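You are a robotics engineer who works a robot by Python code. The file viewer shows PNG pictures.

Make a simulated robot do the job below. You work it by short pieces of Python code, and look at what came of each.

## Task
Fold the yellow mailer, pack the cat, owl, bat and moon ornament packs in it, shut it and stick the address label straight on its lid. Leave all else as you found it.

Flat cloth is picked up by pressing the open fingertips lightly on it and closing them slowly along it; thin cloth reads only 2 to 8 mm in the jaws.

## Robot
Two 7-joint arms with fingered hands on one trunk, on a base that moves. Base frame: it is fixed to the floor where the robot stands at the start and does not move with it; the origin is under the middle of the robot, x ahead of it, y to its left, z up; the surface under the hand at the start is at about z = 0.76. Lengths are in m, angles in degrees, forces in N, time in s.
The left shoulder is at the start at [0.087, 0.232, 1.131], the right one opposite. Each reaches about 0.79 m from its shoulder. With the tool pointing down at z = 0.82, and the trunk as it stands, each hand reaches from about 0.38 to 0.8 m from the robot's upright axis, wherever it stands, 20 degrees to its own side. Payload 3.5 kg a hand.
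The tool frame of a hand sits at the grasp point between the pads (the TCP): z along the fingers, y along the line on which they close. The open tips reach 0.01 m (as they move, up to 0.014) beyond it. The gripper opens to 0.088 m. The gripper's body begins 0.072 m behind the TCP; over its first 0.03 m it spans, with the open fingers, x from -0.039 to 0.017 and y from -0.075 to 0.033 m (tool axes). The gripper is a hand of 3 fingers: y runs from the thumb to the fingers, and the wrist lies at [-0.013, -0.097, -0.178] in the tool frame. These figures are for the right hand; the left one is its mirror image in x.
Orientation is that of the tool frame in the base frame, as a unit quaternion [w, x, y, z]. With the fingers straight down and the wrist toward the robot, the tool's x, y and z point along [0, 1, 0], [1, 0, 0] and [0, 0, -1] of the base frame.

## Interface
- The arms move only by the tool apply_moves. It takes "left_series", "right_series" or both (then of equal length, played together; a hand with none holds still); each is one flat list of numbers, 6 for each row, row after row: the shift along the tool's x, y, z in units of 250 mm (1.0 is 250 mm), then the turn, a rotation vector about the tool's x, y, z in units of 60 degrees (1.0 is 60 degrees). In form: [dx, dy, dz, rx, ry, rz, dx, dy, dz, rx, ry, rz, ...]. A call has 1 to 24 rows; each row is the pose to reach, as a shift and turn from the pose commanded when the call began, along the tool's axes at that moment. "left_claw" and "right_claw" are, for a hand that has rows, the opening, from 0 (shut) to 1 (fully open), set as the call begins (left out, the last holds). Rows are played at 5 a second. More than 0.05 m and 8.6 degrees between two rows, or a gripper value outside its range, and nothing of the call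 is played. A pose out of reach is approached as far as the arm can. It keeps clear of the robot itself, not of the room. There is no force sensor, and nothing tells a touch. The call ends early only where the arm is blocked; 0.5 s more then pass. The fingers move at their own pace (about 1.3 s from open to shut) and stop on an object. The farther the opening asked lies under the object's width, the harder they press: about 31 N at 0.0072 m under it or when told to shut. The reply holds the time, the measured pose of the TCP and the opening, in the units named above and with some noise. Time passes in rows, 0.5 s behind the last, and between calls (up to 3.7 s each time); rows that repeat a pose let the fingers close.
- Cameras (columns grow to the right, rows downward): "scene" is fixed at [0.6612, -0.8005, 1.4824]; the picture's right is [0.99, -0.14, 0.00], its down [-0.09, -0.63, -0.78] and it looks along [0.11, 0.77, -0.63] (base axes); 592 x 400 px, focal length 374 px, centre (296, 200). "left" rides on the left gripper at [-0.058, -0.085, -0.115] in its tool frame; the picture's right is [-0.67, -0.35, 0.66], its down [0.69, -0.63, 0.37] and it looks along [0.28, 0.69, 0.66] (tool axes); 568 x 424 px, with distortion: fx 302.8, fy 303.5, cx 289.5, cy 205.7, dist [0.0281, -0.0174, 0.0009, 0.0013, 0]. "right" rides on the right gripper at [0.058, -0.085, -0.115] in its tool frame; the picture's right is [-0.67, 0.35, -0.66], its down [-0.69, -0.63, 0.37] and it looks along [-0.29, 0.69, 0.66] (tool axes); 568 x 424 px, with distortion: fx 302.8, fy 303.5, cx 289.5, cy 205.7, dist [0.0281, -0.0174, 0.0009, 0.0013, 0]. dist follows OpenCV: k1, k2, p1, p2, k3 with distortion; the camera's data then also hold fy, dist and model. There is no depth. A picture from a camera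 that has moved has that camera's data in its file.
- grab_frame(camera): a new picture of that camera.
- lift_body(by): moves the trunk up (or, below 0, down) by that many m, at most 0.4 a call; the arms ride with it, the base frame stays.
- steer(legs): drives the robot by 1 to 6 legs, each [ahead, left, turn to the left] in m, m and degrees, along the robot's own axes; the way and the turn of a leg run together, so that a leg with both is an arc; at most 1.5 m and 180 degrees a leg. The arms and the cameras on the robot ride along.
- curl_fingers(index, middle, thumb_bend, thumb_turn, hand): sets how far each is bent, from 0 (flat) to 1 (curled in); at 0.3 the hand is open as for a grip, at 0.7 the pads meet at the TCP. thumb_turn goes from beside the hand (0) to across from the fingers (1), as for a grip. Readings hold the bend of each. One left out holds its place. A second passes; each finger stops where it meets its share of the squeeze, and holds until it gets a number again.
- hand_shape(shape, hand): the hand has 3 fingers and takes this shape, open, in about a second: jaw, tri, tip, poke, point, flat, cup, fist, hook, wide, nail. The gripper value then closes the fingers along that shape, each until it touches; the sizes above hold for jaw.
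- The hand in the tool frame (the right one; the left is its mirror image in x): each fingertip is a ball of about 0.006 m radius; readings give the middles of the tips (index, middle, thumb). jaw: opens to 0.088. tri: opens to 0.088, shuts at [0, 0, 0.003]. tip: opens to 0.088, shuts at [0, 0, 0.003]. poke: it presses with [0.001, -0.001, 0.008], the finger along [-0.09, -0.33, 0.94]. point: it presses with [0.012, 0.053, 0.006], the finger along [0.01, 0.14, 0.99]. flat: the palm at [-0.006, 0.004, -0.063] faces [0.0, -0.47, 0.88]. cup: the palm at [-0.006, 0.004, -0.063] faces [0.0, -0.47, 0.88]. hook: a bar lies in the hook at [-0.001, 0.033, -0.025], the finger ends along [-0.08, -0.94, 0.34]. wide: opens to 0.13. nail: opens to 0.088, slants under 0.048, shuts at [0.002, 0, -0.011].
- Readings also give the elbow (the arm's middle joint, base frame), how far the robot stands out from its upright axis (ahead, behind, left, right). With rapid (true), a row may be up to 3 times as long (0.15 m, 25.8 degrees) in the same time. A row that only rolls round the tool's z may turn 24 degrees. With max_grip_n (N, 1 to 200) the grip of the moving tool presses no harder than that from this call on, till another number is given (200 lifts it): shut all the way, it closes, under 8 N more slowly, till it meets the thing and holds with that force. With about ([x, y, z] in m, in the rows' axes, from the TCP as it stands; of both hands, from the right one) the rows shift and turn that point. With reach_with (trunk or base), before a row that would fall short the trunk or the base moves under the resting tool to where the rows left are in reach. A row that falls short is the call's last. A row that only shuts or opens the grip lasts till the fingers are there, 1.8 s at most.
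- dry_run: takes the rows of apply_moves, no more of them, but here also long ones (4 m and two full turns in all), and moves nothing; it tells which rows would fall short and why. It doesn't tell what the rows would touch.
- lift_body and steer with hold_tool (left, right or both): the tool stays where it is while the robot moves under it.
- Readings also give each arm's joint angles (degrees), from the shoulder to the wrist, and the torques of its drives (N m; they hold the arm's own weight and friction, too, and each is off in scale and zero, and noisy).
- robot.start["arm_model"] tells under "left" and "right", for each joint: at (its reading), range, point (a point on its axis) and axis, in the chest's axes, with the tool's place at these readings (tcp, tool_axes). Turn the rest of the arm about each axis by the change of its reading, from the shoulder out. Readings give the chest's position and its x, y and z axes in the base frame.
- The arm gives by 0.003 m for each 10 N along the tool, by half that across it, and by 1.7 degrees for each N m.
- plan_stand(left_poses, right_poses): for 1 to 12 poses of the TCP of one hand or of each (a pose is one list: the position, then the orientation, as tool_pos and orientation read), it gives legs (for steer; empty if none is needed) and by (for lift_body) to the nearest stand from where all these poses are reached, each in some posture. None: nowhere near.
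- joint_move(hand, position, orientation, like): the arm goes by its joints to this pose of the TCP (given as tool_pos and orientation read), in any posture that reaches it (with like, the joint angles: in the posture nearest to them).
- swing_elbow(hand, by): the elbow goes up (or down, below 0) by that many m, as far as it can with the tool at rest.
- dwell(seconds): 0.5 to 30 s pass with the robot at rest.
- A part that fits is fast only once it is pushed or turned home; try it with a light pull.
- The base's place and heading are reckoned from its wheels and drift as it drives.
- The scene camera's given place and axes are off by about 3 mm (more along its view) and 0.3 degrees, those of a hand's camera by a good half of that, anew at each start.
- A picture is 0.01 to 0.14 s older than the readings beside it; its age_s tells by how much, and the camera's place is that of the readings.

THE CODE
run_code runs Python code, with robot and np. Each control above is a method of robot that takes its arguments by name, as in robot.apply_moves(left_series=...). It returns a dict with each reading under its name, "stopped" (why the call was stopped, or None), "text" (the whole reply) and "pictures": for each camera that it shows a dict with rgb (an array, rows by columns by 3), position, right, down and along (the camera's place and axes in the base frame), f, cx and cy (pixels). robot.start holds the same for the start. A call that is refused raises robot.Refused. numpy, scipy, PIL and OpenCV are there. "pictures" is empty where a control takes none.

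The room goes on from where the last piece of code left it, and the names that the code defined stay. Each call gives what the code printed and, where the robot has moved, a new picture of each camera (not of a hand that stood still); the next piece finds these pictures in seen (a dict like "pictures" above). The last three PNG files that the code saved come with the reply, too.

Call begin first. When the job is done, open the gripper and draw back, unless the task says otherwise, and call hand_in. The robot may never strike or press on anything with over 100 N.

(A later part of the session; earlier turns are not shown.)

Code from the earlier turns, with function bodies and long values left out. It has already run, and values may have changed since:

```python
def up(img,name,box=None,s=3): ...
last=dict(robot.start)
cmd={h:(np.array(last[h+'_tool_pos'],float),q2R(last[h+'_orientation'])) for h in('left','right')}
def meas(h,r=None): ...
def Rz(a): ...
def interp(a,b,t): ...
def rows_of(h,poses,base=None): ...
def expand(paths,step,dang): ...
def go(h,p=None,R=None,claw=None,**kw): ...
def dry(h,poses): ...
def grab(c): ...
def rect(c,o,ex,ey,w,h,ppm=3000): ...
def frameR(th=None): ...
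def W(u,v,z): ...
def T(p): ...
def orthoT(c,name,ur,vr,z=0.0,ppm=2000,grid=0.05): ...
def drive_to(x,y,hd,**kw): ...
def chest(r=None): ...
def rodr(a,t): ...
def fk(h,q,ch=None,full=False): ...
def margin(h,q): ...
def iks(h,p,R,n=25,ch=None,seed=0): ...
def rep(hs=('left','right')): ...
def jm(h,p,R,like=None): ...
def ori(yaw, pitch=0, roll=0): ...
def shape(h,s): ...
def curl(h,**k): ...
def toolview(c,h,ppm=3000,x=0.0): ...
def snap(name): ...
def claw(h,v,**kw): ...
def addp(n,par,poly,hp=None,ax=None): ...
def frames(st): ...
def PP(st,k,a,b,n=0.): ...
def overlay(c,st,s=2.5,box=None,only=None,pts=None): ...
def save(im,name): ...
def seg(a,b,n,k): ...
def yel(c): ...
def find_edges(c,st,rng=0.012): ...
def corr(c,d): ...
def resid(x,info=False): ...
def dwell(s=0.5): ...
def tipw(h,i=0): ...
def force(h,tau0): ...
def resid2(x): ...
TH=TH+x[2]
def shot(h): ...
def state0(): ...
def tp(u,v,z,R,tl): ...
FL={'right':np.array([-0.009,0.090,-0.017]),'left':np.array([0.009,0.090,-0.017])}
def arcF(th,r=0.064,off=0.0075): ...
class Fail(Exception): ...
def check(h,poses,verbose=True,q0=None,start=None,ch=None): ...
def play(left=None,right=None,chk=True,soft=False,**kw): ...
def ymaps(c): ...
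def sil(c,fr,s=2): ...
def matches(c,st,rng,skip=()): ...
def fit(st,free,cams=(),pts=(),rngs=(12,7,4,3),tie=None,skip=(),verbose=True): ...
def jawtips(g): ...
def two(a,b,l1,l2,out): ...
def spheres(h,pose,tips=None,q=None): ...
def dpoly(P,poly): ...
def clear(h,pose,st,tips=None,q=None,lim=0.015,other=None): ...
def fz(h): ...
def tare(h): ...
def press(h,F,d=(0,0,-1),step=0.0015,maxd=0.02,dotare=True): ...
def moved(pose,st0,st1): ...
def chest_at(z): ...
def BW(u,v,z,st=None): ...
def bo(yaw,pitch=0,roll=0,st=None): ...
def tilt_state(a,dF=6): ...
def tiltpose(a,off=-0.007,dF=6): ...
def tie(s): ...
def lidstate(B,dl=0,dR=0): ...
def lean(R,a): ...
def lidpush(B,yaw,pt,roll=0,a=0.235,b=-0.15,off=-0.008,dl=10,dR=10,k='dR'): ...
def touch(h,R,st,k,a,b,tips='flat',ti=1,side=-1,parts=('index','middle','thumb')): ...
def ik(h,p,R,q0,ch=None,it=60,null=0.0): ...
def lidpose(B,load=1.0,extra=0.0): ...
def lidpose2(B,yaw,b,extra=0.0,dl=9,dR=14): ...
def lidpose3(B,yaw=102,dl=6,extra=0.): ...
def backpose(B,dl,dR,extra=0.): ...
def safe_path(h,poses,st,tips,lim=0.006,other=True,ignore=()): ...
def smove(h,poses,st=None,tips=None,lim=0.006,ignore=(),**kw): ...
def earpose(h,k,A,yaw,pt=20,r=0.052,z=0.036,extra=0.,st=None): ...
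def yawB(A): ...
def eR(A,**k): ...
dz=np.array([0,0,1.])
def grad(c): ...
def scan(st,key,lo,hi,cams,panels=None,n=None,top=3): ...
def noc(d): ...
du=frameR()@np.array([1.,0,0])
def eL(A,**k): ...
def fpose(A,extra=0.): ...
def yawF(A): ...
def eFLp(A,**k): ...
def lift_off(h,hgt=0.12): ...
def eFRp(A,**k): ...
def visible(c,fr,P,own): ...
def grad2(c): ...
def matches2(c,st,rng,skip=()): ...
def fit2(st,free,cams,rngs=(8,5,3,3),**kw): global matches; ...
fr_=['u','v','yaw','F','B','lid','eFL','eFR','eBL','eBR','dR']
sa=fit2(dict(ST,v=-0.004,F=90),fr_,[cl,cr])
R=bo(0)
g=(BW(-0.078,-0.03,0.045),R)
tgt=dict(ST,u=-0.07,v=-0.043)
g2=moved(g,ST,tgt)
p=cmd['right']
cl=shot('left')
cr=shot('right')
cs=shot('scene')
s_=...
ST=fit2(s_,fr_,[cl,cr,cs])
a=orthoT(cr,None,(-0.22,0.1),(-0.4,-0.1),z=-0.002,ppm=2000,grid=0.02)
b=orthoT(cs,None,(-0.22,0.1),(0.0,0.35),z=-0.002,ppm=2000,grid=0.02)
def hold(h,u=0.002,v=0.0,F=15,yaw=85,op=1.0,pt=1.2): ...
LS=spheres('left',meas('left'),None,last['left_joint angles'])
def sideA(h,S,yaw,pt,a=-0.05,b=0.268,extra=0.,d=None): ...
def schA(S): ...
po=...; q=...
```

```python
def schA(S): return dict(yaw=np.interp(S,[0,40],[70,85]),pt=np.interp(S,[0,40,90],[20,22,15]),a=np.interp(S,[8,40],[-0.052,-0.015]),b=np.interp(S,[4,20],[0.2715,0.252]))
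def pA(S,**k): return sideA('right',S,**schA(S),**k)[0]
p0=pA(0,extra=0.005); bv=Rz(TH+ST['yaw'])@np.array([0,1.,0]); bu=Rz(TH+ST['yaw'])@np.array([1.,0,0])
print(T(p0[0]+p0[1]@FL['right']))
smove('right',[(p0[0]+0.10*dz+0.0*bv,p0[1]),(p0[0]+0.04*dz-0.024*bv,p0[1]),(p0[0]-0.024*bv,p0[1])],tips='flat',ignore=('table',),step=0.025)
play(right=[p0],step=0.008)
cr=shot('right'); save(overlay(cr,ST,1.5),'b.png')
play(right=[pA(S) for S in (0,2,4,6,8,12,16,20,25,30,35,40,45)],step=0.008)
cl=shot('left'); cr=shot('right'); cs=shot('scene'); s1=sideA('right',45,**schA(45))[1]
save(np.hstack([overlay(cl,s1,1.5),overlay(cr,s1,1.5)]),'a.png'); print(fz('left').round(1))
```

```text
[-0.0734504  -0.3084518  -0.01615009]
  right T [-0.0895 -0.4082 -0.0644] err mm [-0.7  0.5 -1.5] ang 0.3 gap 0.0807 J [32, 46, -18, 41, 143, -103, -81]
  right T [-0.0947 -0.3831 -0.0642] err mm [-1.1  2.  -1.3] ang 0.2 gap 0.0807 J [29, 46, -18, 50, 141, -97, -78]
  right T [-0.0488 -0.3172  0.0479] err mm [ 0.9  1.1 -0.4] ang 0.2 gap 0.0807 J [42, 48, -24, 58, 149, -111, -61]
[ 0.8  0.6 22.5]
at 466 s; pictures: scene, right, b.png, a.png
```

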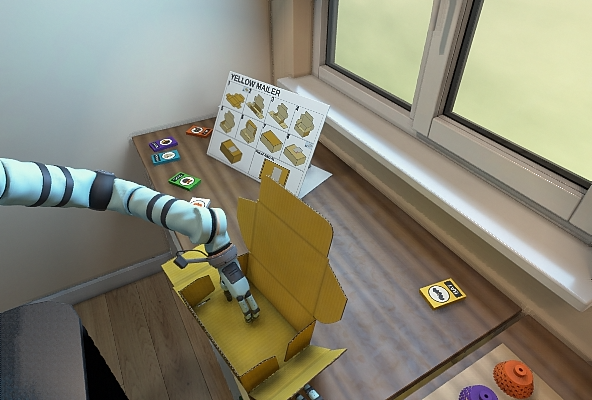

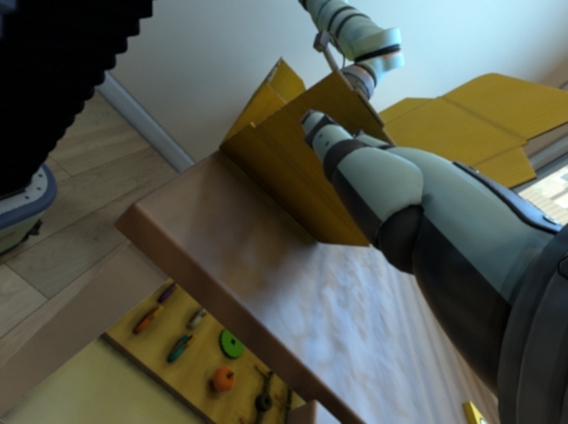

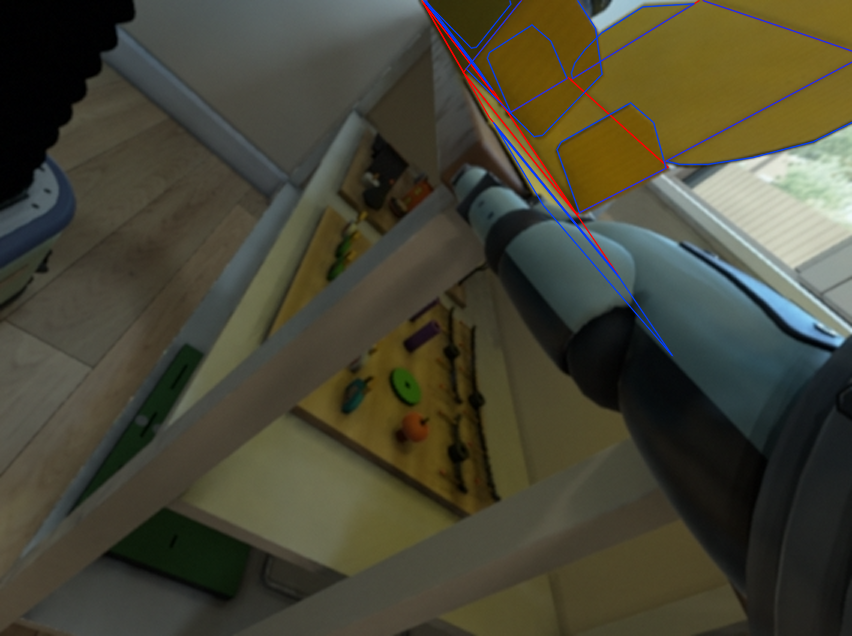

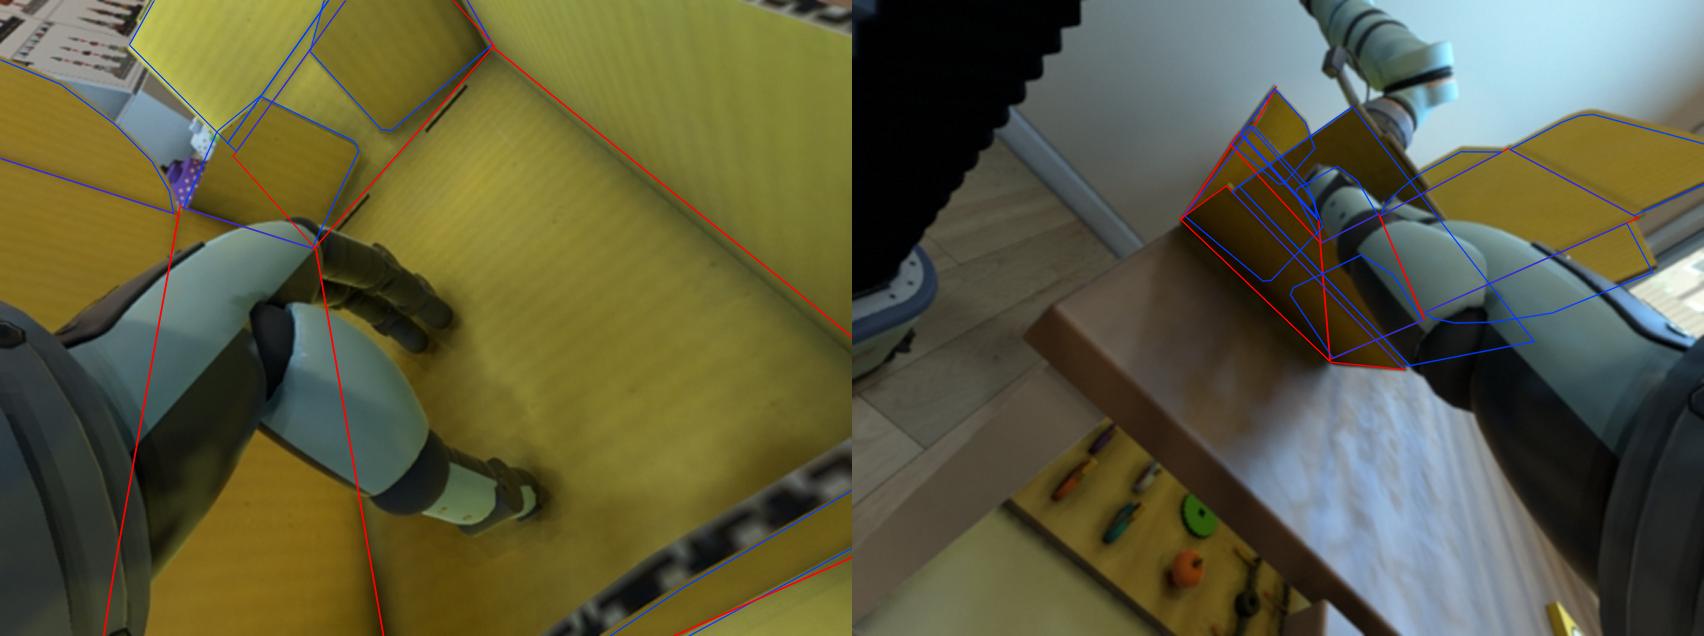

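```python
play(right=[pA(S) for S in (52,60,67,74,80,85,90)]+[pA(90,d=12)],step=0.008)
cl=shot('left'); cr=shot('right'); cs=shot('scene')
def tieR(s): s['pR']=s['iR']
s1=fit2(dict(ST,SR=90,pR=12,iR=12),['SR','iR','F','B','lid'],[cl,cr,cs],tie=tieR)
save(np.hstack([overlay(cl,s1,1.5),overlay(cs,s1,3.533,(190,220,420,400))[:636]]),'a.png')
play(right=[pA(S,d=3) for S in (85,75,65,55,45)],step=0.012)
cl=shot('left'); cr=shot('right'); cs=shot('scene')
s2=fit2(dict(s1,SR=58,pR=4,iR=4),['SR','iR','F','B','lid'],[cl,cr,cs],tie=tieR,rngs=(15,10,6,3,3))
save(np.hstack([overlay(cl,s2,1.5),overlay(cr,s2,1.5)]),'b.png')
```

```text
right T [-0.0697 -0.2212  0.0905] err mm [ 0.7 -0.2  0. ] ang 0.2 gap 0.0807 J [42, 49, -28, 86, 135, -94, -45]
fit n=850 med 0.76 SR=93.1(0.4) iR=8.6(0.6) F=83.5(0.2) B=77.5(0.3) lid=0.7(0.5)
  right T [-0.0483 -0.3234  0.0417] err mm [ 0.3  0.1 -1.7] ang 0.4 gap 0.0807 J [43, 48, -25, 56, 150, -111, -63]
fit n=884 med 0.64 SR=61.8(0.2) iR=-3.8(0.2) F=83.0(0.3) B=78.0(0.4) lid=-0.1(0.6)
at 473 s; pictures: scene, right, a.png, b.png
```

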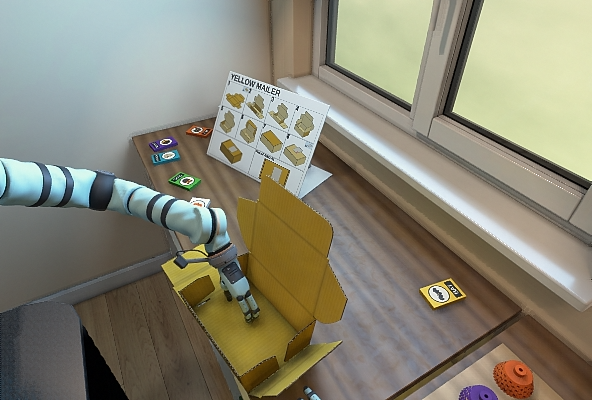

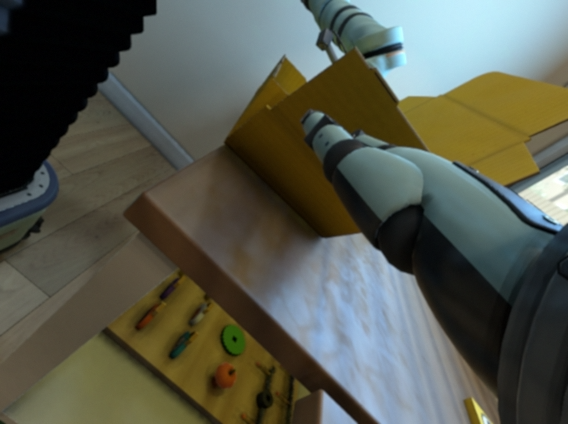

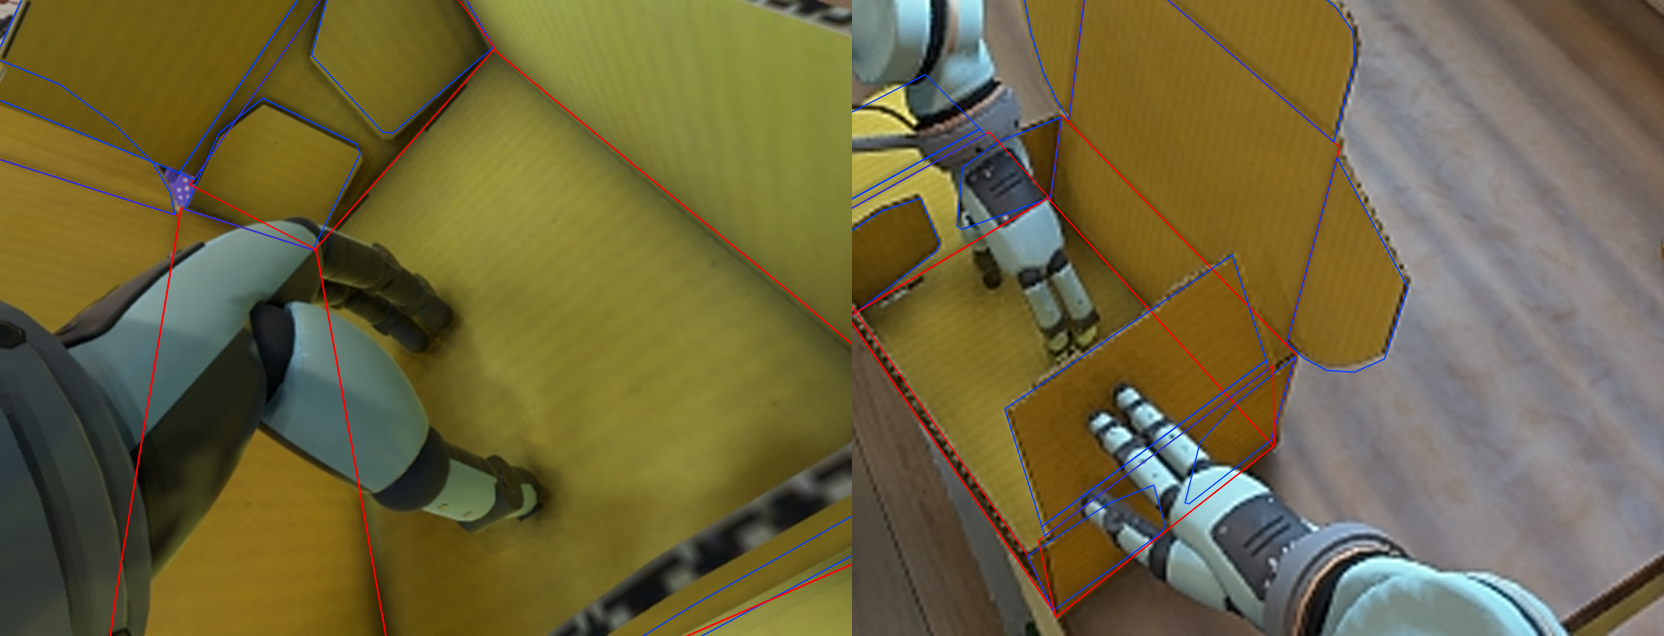

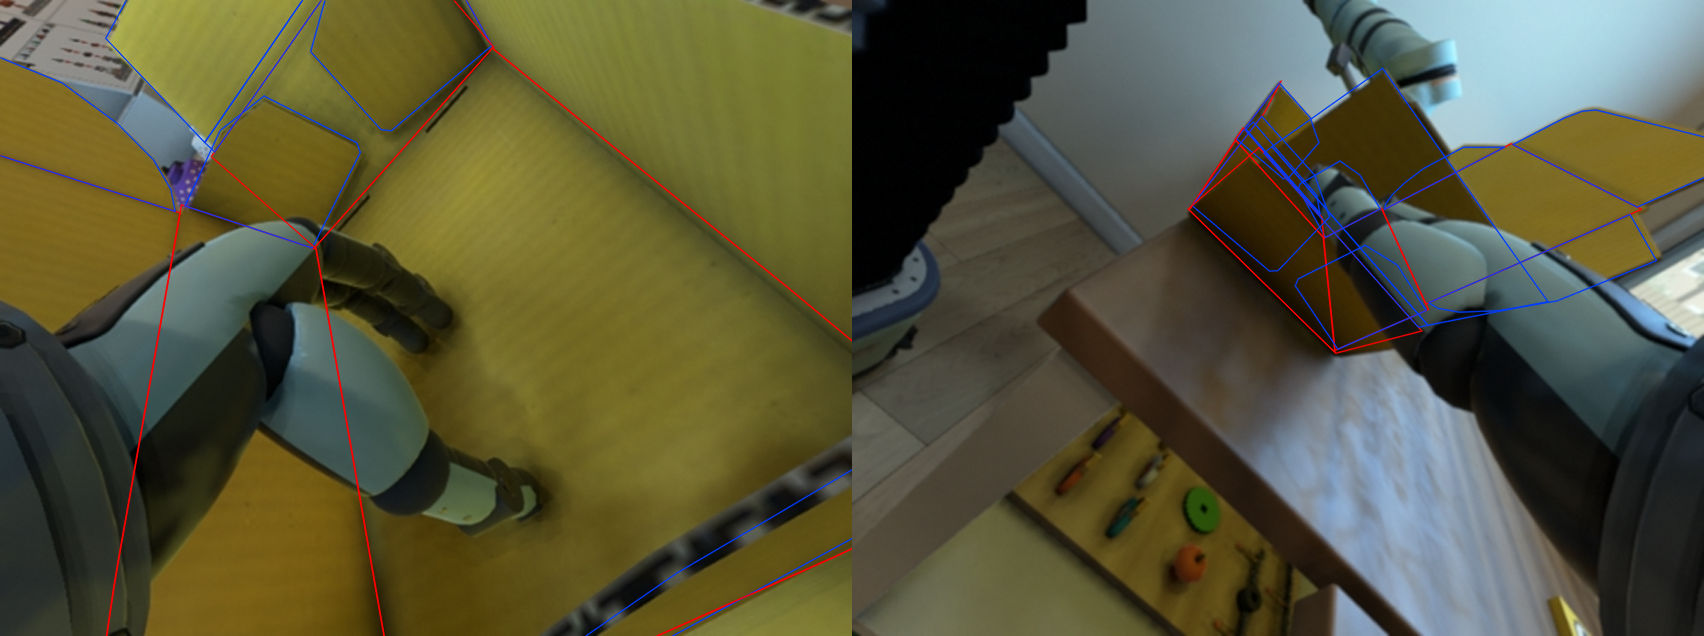

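```python
ST.update(SR=58,pR=0,iR=0,F=83,B=77.5)
p=cmd['right']; play(right=[(p[0]-0.03*bv+0.01*dz,p[1])],quiet=True)
shape('right','jaw'); claw('right',0.056/0.088); dwell(0.5); print(last['right_fingertips'],last['right_finger_gap'])
def rollpose(h,phi,S=90,rb=0.253,extra=0.,a=0.0):
    n='L' if h=='left' else 'R'; sg=1 if h=='left' else -1
    s=dict(ST); s.update({'S'+n:S,'p'+n:phi/2,'i'+n:phi/2})
    Pf=PP(s,'i'+n,a,sg*rb,-0.0078-extra)
    if phi<=90:
        pt=np.interp(phi+S-90,[-30,20,90],[55,45,26]); d=0.068
        R=bo(-sg*90,pt); c=Pf-R[:,1]*d/2
    else:
        zt=np.interp(phi,[90,135,180],[0.060,0.044,0.030]); Pt=PP(s,'S'+n,a,sg*(0.1194+zt),-0.0078)
        e=Pf-Pt; d=np.linalg.norm(e); pt=np.degrees(np.arcsin(e[2]/d)); R=bo(-sg*90,pt); c=(Pf+Pt)/2
    return (c-R[:,2]*0.003,R),s,d-0.012,pt
LS=spheres('left',meas('left'),None,last['left_joint angles']); q=np.array(last['right_joint angles'])
for S,phi in((58,0),(75,10),(90,20),(91,45),(91,70),(90,90),(90,105),(90,120),(90,135),(90,150),(90,165),(90,180)):
    po,s,g,pt=rollpose('right',phi,S); q,e=ik('right',*po,q,null=0.2)
    print(S,phi,'gap %.3f pitch %.0f'%(g,pt),q.round(),round(e,4),clear('right',po,s,jawtips(g),q,0.008,LS))
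```

```text
right jaw [0.29, 0.29, 0.33, 0.91] [[0.0051, 0.0513, 0.0014], [-0.0092, 0.0524, 0.003], [0.0093, -0.0433, 0.0028]] 0.0839
[[0.0045, 0.0336, 0.0027], [-0.0101, 0.034, 0.0036], [-0.0004, -0.0339, 0.0033]] 0.057
58 0 gap 0.056 pitch 55 [  61.   25.   28.   10.  154. -163.  -38.] 0.0318 {'middle-iR': -2, 'index-iR': 1}
75 10 gap 0.056 pitch 50 [  46.   24.    3.   48.  158. -136.  -42.] 0.0 {'middle-iR': 1, 'index-iR': 1}
90 20 gap 0.056 pitch 45 [  43.   22.   -1.   61.  148. -124.  -42.] 0.0 {'middle-iR': 1, 'index-iR': 1}
91 45 gap 0.056 pitch 38 [  42.   23.   -6.   68.  140. -117.  -42.] 0.0 {'middle-iR': 1, 'index-iR': 1}
91 70 gap 0.056 pitch 31 [  42.   24.  -11.   72.  134. -111.  -43.] 0.0 {'middle-iR': 1, 'index-iR': 1, 'thumb-SR': 4, 'thumb-pR': 6}
90 90 gap 0.056 pitch 26 [  43.   25.  -15.   73.  129. -108.  -43.] 0.0 {'thumb-SR': 1, 'middle-iR': 1, 'index-iR': 1, 'thumb-eFR': 6, 'thumb-pR': 6}
90 105 gap 0.054 pitch 20 [  44.   27.  -19.   75.  125. -105.  -42.] 0.0 {'thumb-SR': 1, 'middle-iR': 1, 'index-iR': 1, 'thumb-eFR': 5, 'thumb-pR': 7}
90 120 gap 0.050 pitch 14 [  45.   29.  -24.   77.  121. -102.  -41.] 0.0 {'thumb-SR': 1, 'middle-iR': 1, 'index-iR': 1, 'thumb-eFR': 4, 'thumb-eBR': 8, 'thumb-pR': 8}
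90 135 gap 0.043 pitch 9 [ 47.  31. -29.  78. 118. -99. -39.] 0.0 {'thumb-SR': 1, 'middle-iR': 1, 'index-iR': 1, 'thumb-eFR': 4, 'thumb-eBR': 7, 'thumb-pR': 7}
90 150 gap 0.034 pitch 4 [ 48.  33. -33.  79. 115. -97. -38.] 0.0 {'thumb-SR': 1, 'middle-iR': 1, 'index-iR': 1, 'thumb-eFR': 3, 'thumb-eBR': 6, 'thumb-pR': 6}
90 165 gap 0.023 pitch -0 [ 50.  34. -37.  80. 113. -96. -37.] 0.0 {'thumb-SR': 1, 'middle-iR': 1, 'index-iR': 1, 'thumb-eFR': 3, 'thumb-eBR': 5, 'thumb-pR': 6}
90 180 gap 0.011 pitch -0 [ 50.  34. -37.  79. 113. -96. -38.] 0.0 {'thumb-SR': 1, 'middle-iR': 1, 'index-iR': 1, 'thumb-eFR': 2, 'thumb-eBR': 4, 'thumb-pR': 6}
at 477 s; pictures: scene, right
```

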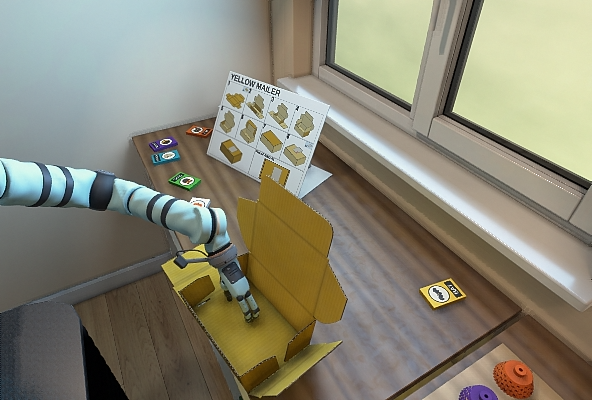

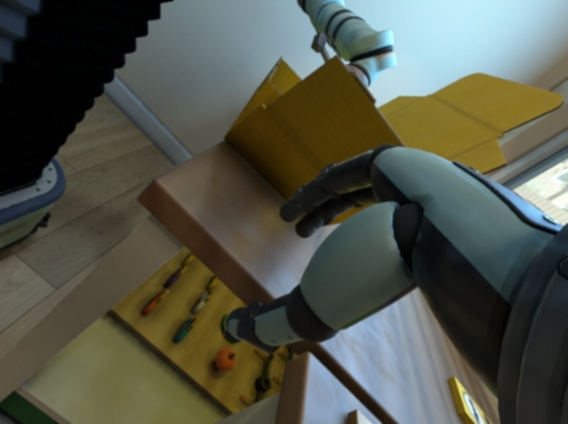

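```python
def startpose(h,S,d,yaw,pt,extra=0.):
    n='L' if h=='left' else 'R'; sg=1 if h=='left' else -1; s=dict(ST); s.update({'S'+n:S,'p'+n:d,'i'+n:d})
    po,nd,who,at=touch(h,bo(-sg*yaw,pt),s,'i'+n,0.008,sg*0.253,tips=jawtips(0.056)); nn=frames(s)['i'+n][0][:,2]; return (po[0]-nn*extra,po[1])
p0=startpose('right',58,0,76,44,0.008)
smove('right',[(p0[0]-0.02*bv,p0[1]),p0],tips=jawtips(0.056),lim=0.003,ignore=('table',),step=0.02)
play(right=[startpose('right',62,2,78,44),startpose('right',72,5,84,45),startpose('right',82,8,88,45)]+[rollpose('right',f,91)[0] for f in (20,30,40,50,60,70,80,90)],step=0.008)
cl=shot('left'); cr=shot('right'); cs=shot('scene'); s1=rollpose('right',90)[1]
print(last['right_fingertips'],fz('left').round(1))
save(np.hstack([overlay(cl,s1,1.5),overlay(cs,s1,3.533,(190,220,420,400))[:636]]),'a.png'); save(overlay(cr,s1,1.5),'b.png')
```

```text
right T [-0.0385 -0.2628  0.0778] err mm [-1.2 -0.5 -0.6] ang 0.3 gap 0.057 J [36, 34, -2, 58, 151, -113, -55]
  right T [-0.0574 -0.1267  0.0769] err mm [ 0.9 -0.4 -0. ] ang 0.3 gap 0.0574 J [43, 27, -17, 74, 130, -106, -44]
[[0.0045, 0.0336, 0.0027], [-0.0098, 0.0343, 0.0034], [0.0002, -0.0349, 0.0028]] [-0.2  2.1 24.8]
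at 483 s; pictures: scene, right, a.png, b.png
```

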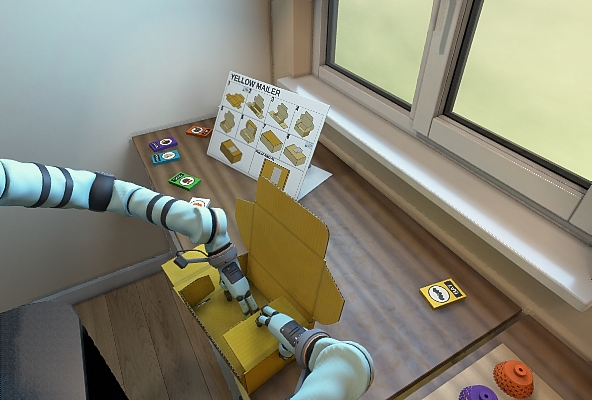

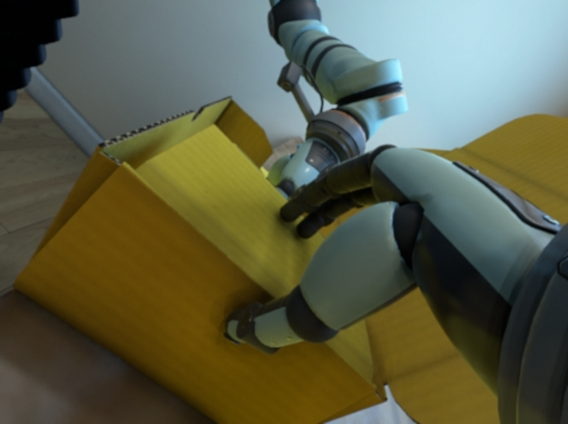

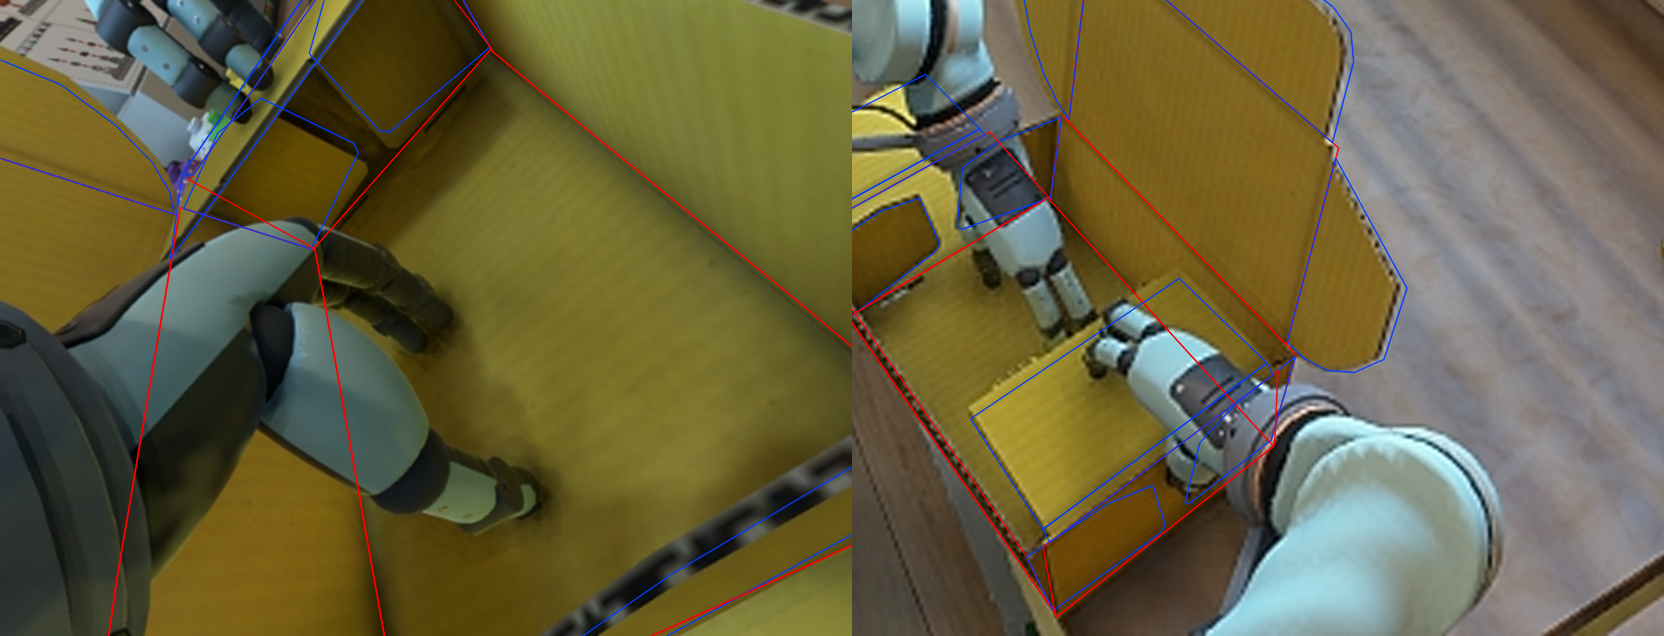

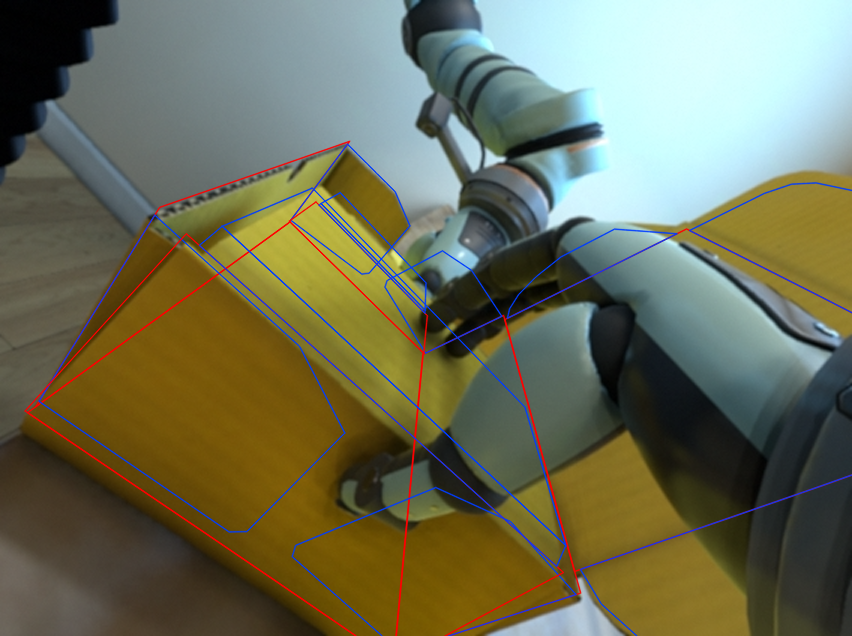

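```python
def rollstep(h,phi,dg=0.0,**kw):
    po,s,g,pt=rollpose(h,phi); play(**{h:[po],h[0]+'c':float(np.clip((g+dg)/0.088,0,1))},step=0.005,quiet=True,**kw)
    print(phi,'want %.3f'%g,'gap',last[h+'_finger_gap'],last[h+'_fingertips'],'err',np.round(frameR().T@(meas(h)[0]-cmd[h][0])*1000,1))
play(right=[rollpose('right',f)[0] for f in (97,103)],step=0.005,quiet=True)
for f in (118,132,145): rollstep('right',f,max_grip_n=25)
cl=shot('left'); cr=shot('right'); cs=shot('scene'); s1=rollpose('right',145)[1]
save(np.hstack([overlay(cl,s1,1.5),overlay(cs,s1,3.533,(190,220,420,400))[:636]]),'a.png')
```

```text
118 want 0.050 gap 0.0471 [[0.005, 0.0296, 0.0042], [-0.0088, 0.0305, 0.0027], [-0.0006, -0.029, 0.0028]] err [1.6 1.1 0.6]
132 want 0.044 gap 0.0432 [[0.0057, 0.0273, 0.0031], [-0.0085, 0.0292, 0.0035], [0.0007, -0.0271, 0.0031]] err [0.5 0.1 1.2]
145 want 0.037 gap 0.0419 [[0.0057, 0.0273, 0.0031], [-0.0085, 0.0292, 0.0035], [0.0002, -0.0262, 0.0024]] err [-0.1  1.2  4.2]
at 487 s; pictures: scene, right, a.png
```

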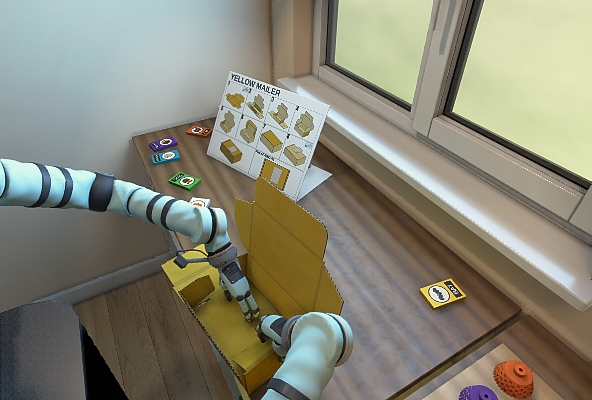

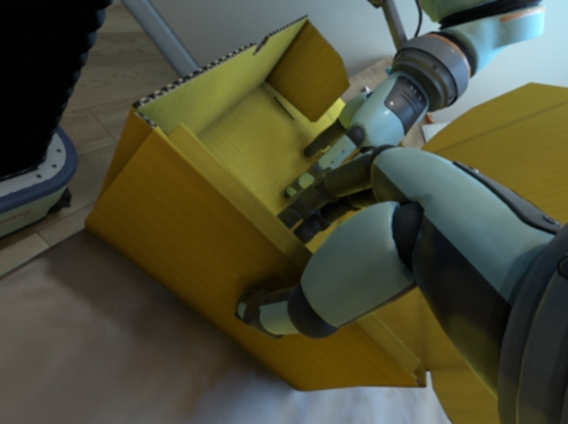

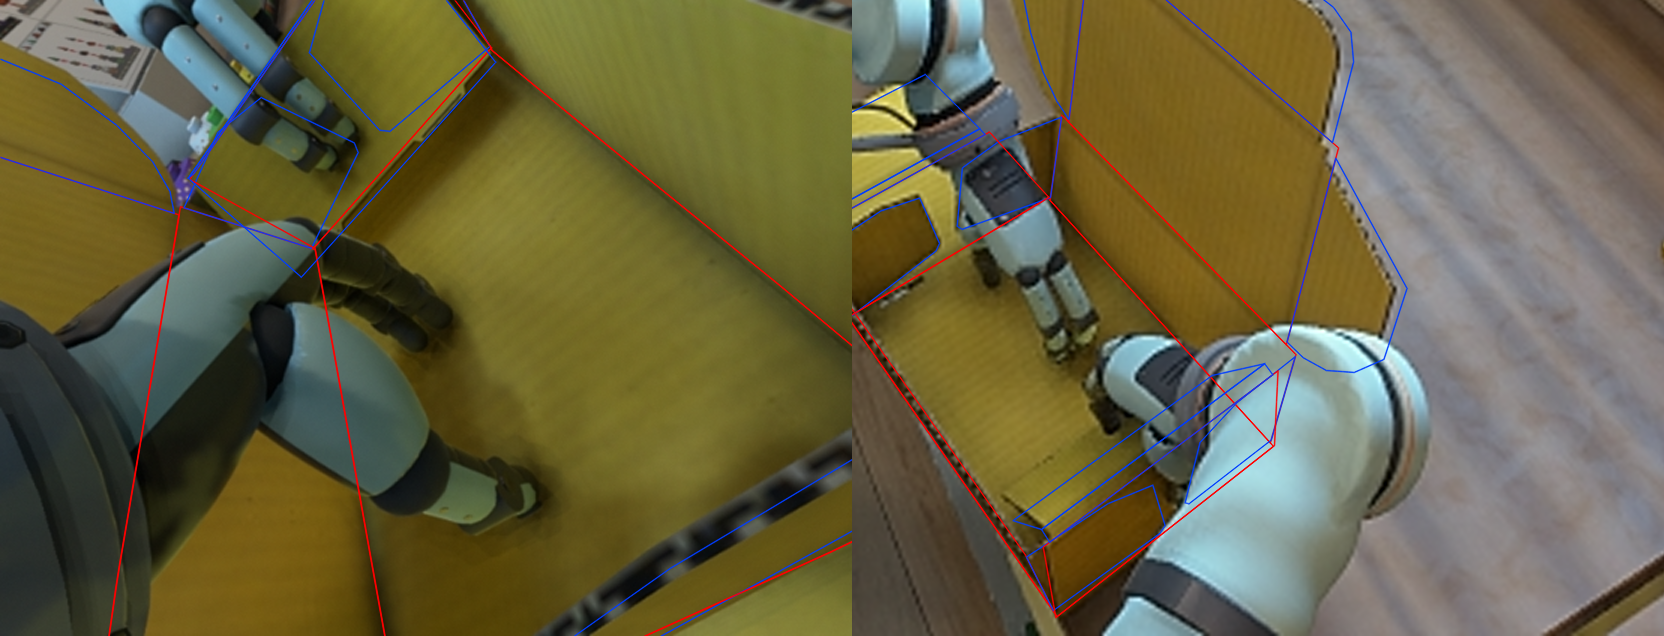

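```python
dwell(1); print(last['right_finger_gap'],last['right_fingertips'],last['right_bend']); rep(['right'])
cl=shot('left'); cr=shot('right'); cs=shot('scene')
s1=fit2(dict(ST,SR=92,pR=75,iR=62,B=79),['SR','pR','iR','F','B','lid'],[cl,cr,cs])
up(cl['rgb'],'a.png',(90,0,380,220),5); up(cr['rgb'],'b.png',(60,0,460,420),3); save(np.hstack([overlay(cl,s1,1.5),overlay(cr,s1,1.5)]),'c.png')
```

```text
0.0414 [[0.0057, 0.0273, 0.0031], [-0.0085, 0.0292, 0.0035], [0.0003, -0.027, 0.0035]] [0.51, 0.5, 0.52, 1.0]
  right T [-0.0569 -0.1319  0.0492] err mm [0.  1.1 4.1] ang 0.5 gap 0.0414 J [45, 29, -26, 80, 113, -104, -35]
fit n=790 med 0.71 SR=88.5(0.2) pR=65.3(2.4) iR=74.7(2.9) F=82.4(0.2) B=82.2(0.3) lid=-2.2(0.5)
at 488 s; pictures: scene, a.png, b.png, c.png
```

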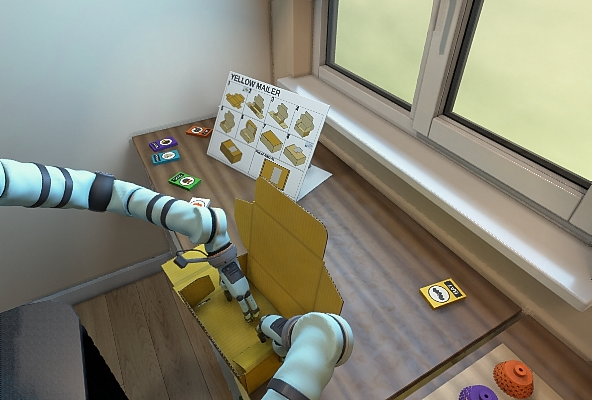

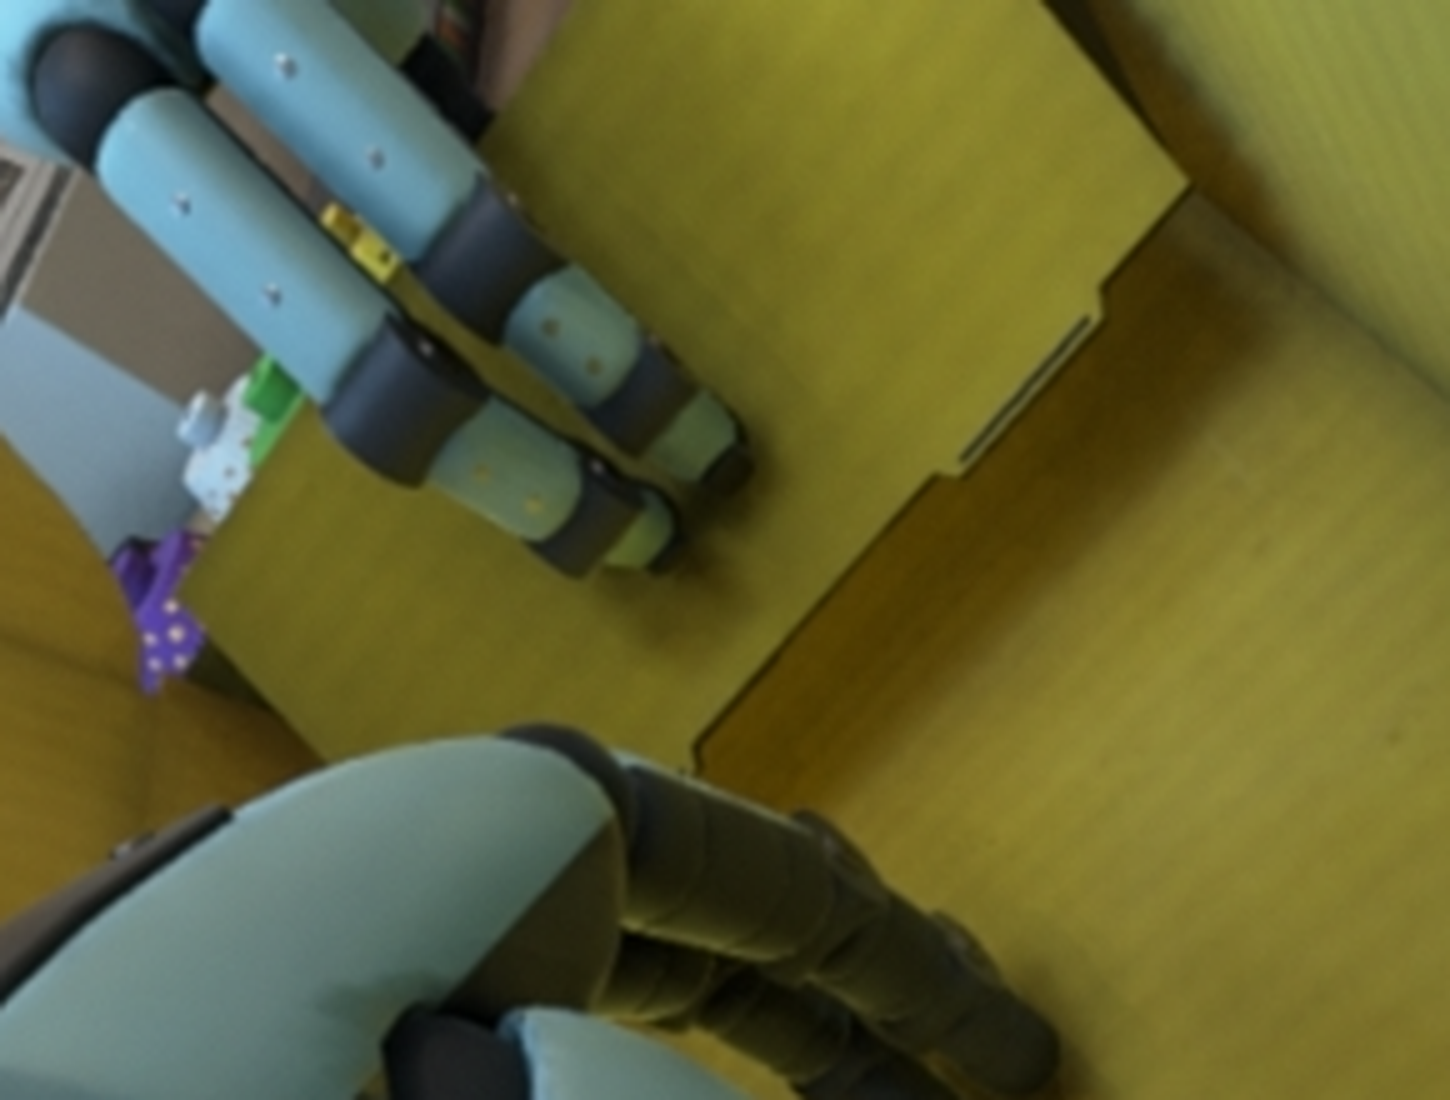

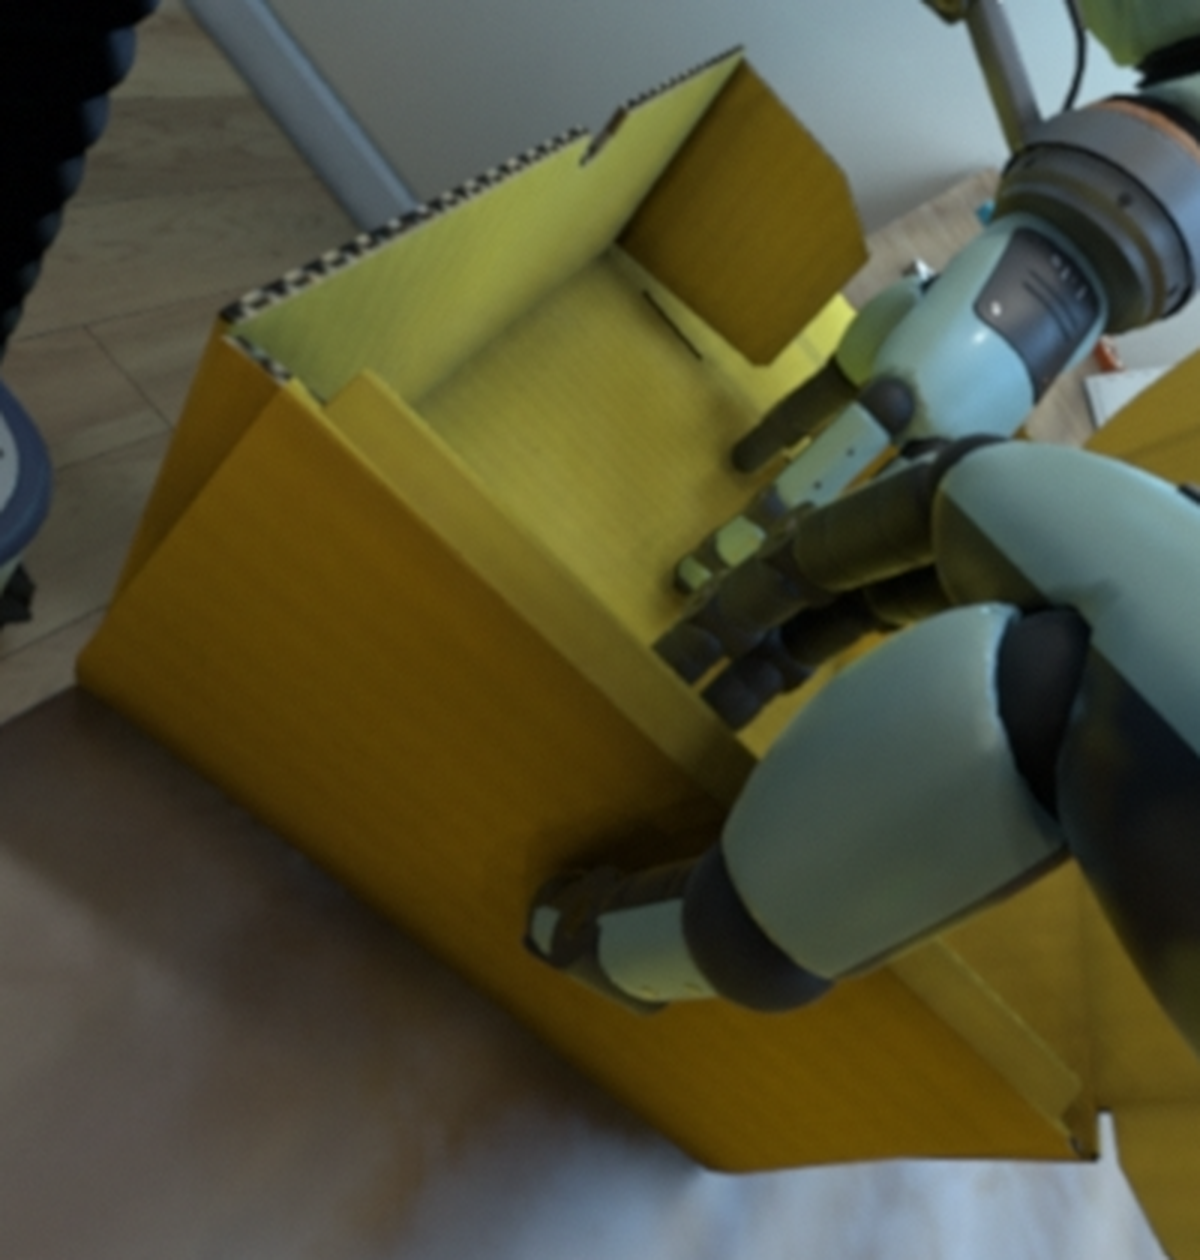

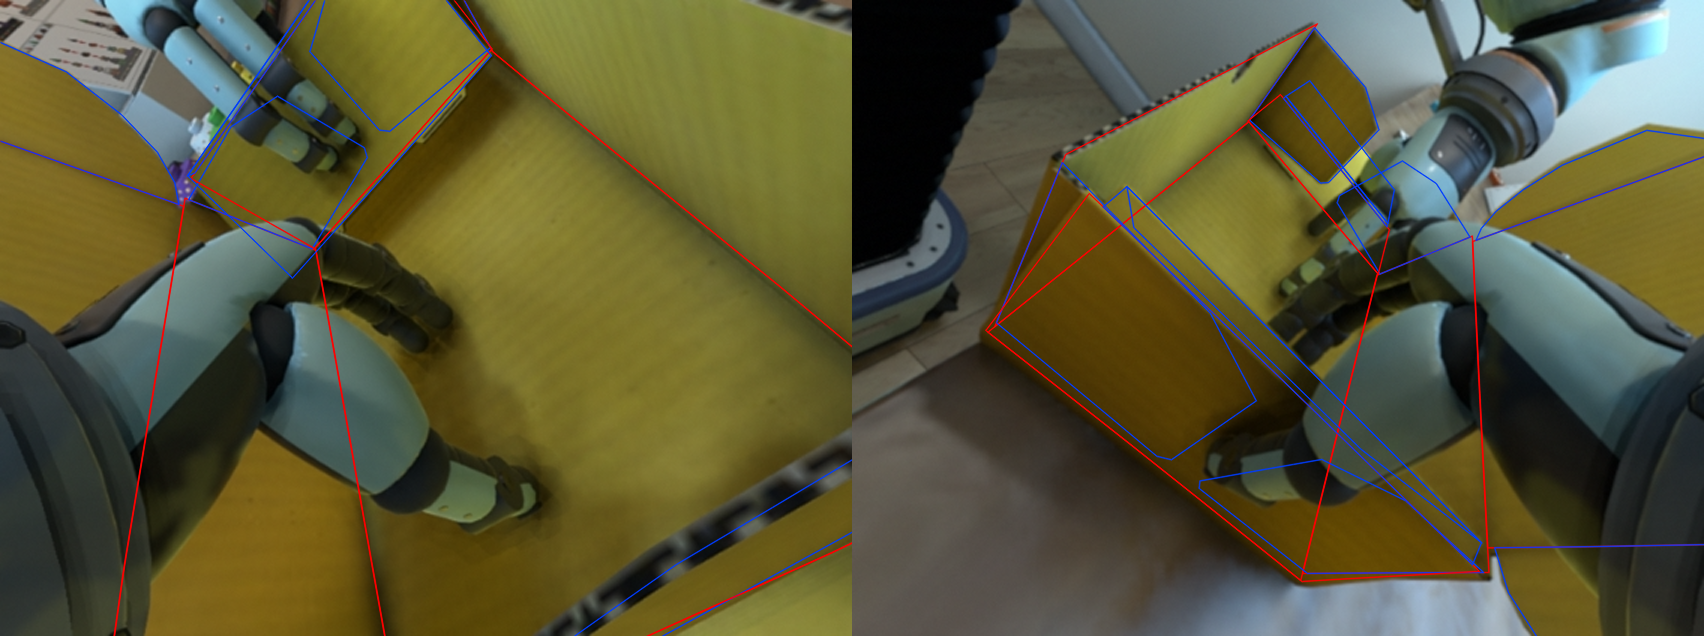

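```python
p=cmd['right']
play(right=[(p[0]+0.002*dz-0.003*bv,p[1])]*2,rc=0.028/0.088,quiet=True); dwell(1); print(last['right_finger_gap'],last['right_fingertips'],last['right_bend']); rep(['right'])
cl=shot('left'); cr=shot('right'); cs=shot('scene')
s1=fit2(dict(s1,pR=75,iR=78),['SR','pR','iR','F','B','lid'],[cl,cr,cs])
save(np.hstack([overlay(cl,s1,1.5),overlay(cr,s1,1.5)]),'c.png')
```

```text
0.041 [[0.005, 0.0278, 0.0027], [-0.0085, 0.0292, 0.0035], [0.0005, -0.0243, 0.0033]] [0.5, 0.49, 0.53, 1.0]
  right T [-0.0554 -0.1325  0.0486] err mm [0.9 3.4 1.5] ang 0.5 gap 0.041 J [46, 29, -26, 80, 114, -104, -36]
fit n=801 med 0.63 SR=88.2(0.2) pR=55.1(3.8) iR=100.7(3.8) F=83.4(0.2) B=81.4(0.4) lid=-1.1(0.6)
at 490 s; pictures: scene, c.png
```

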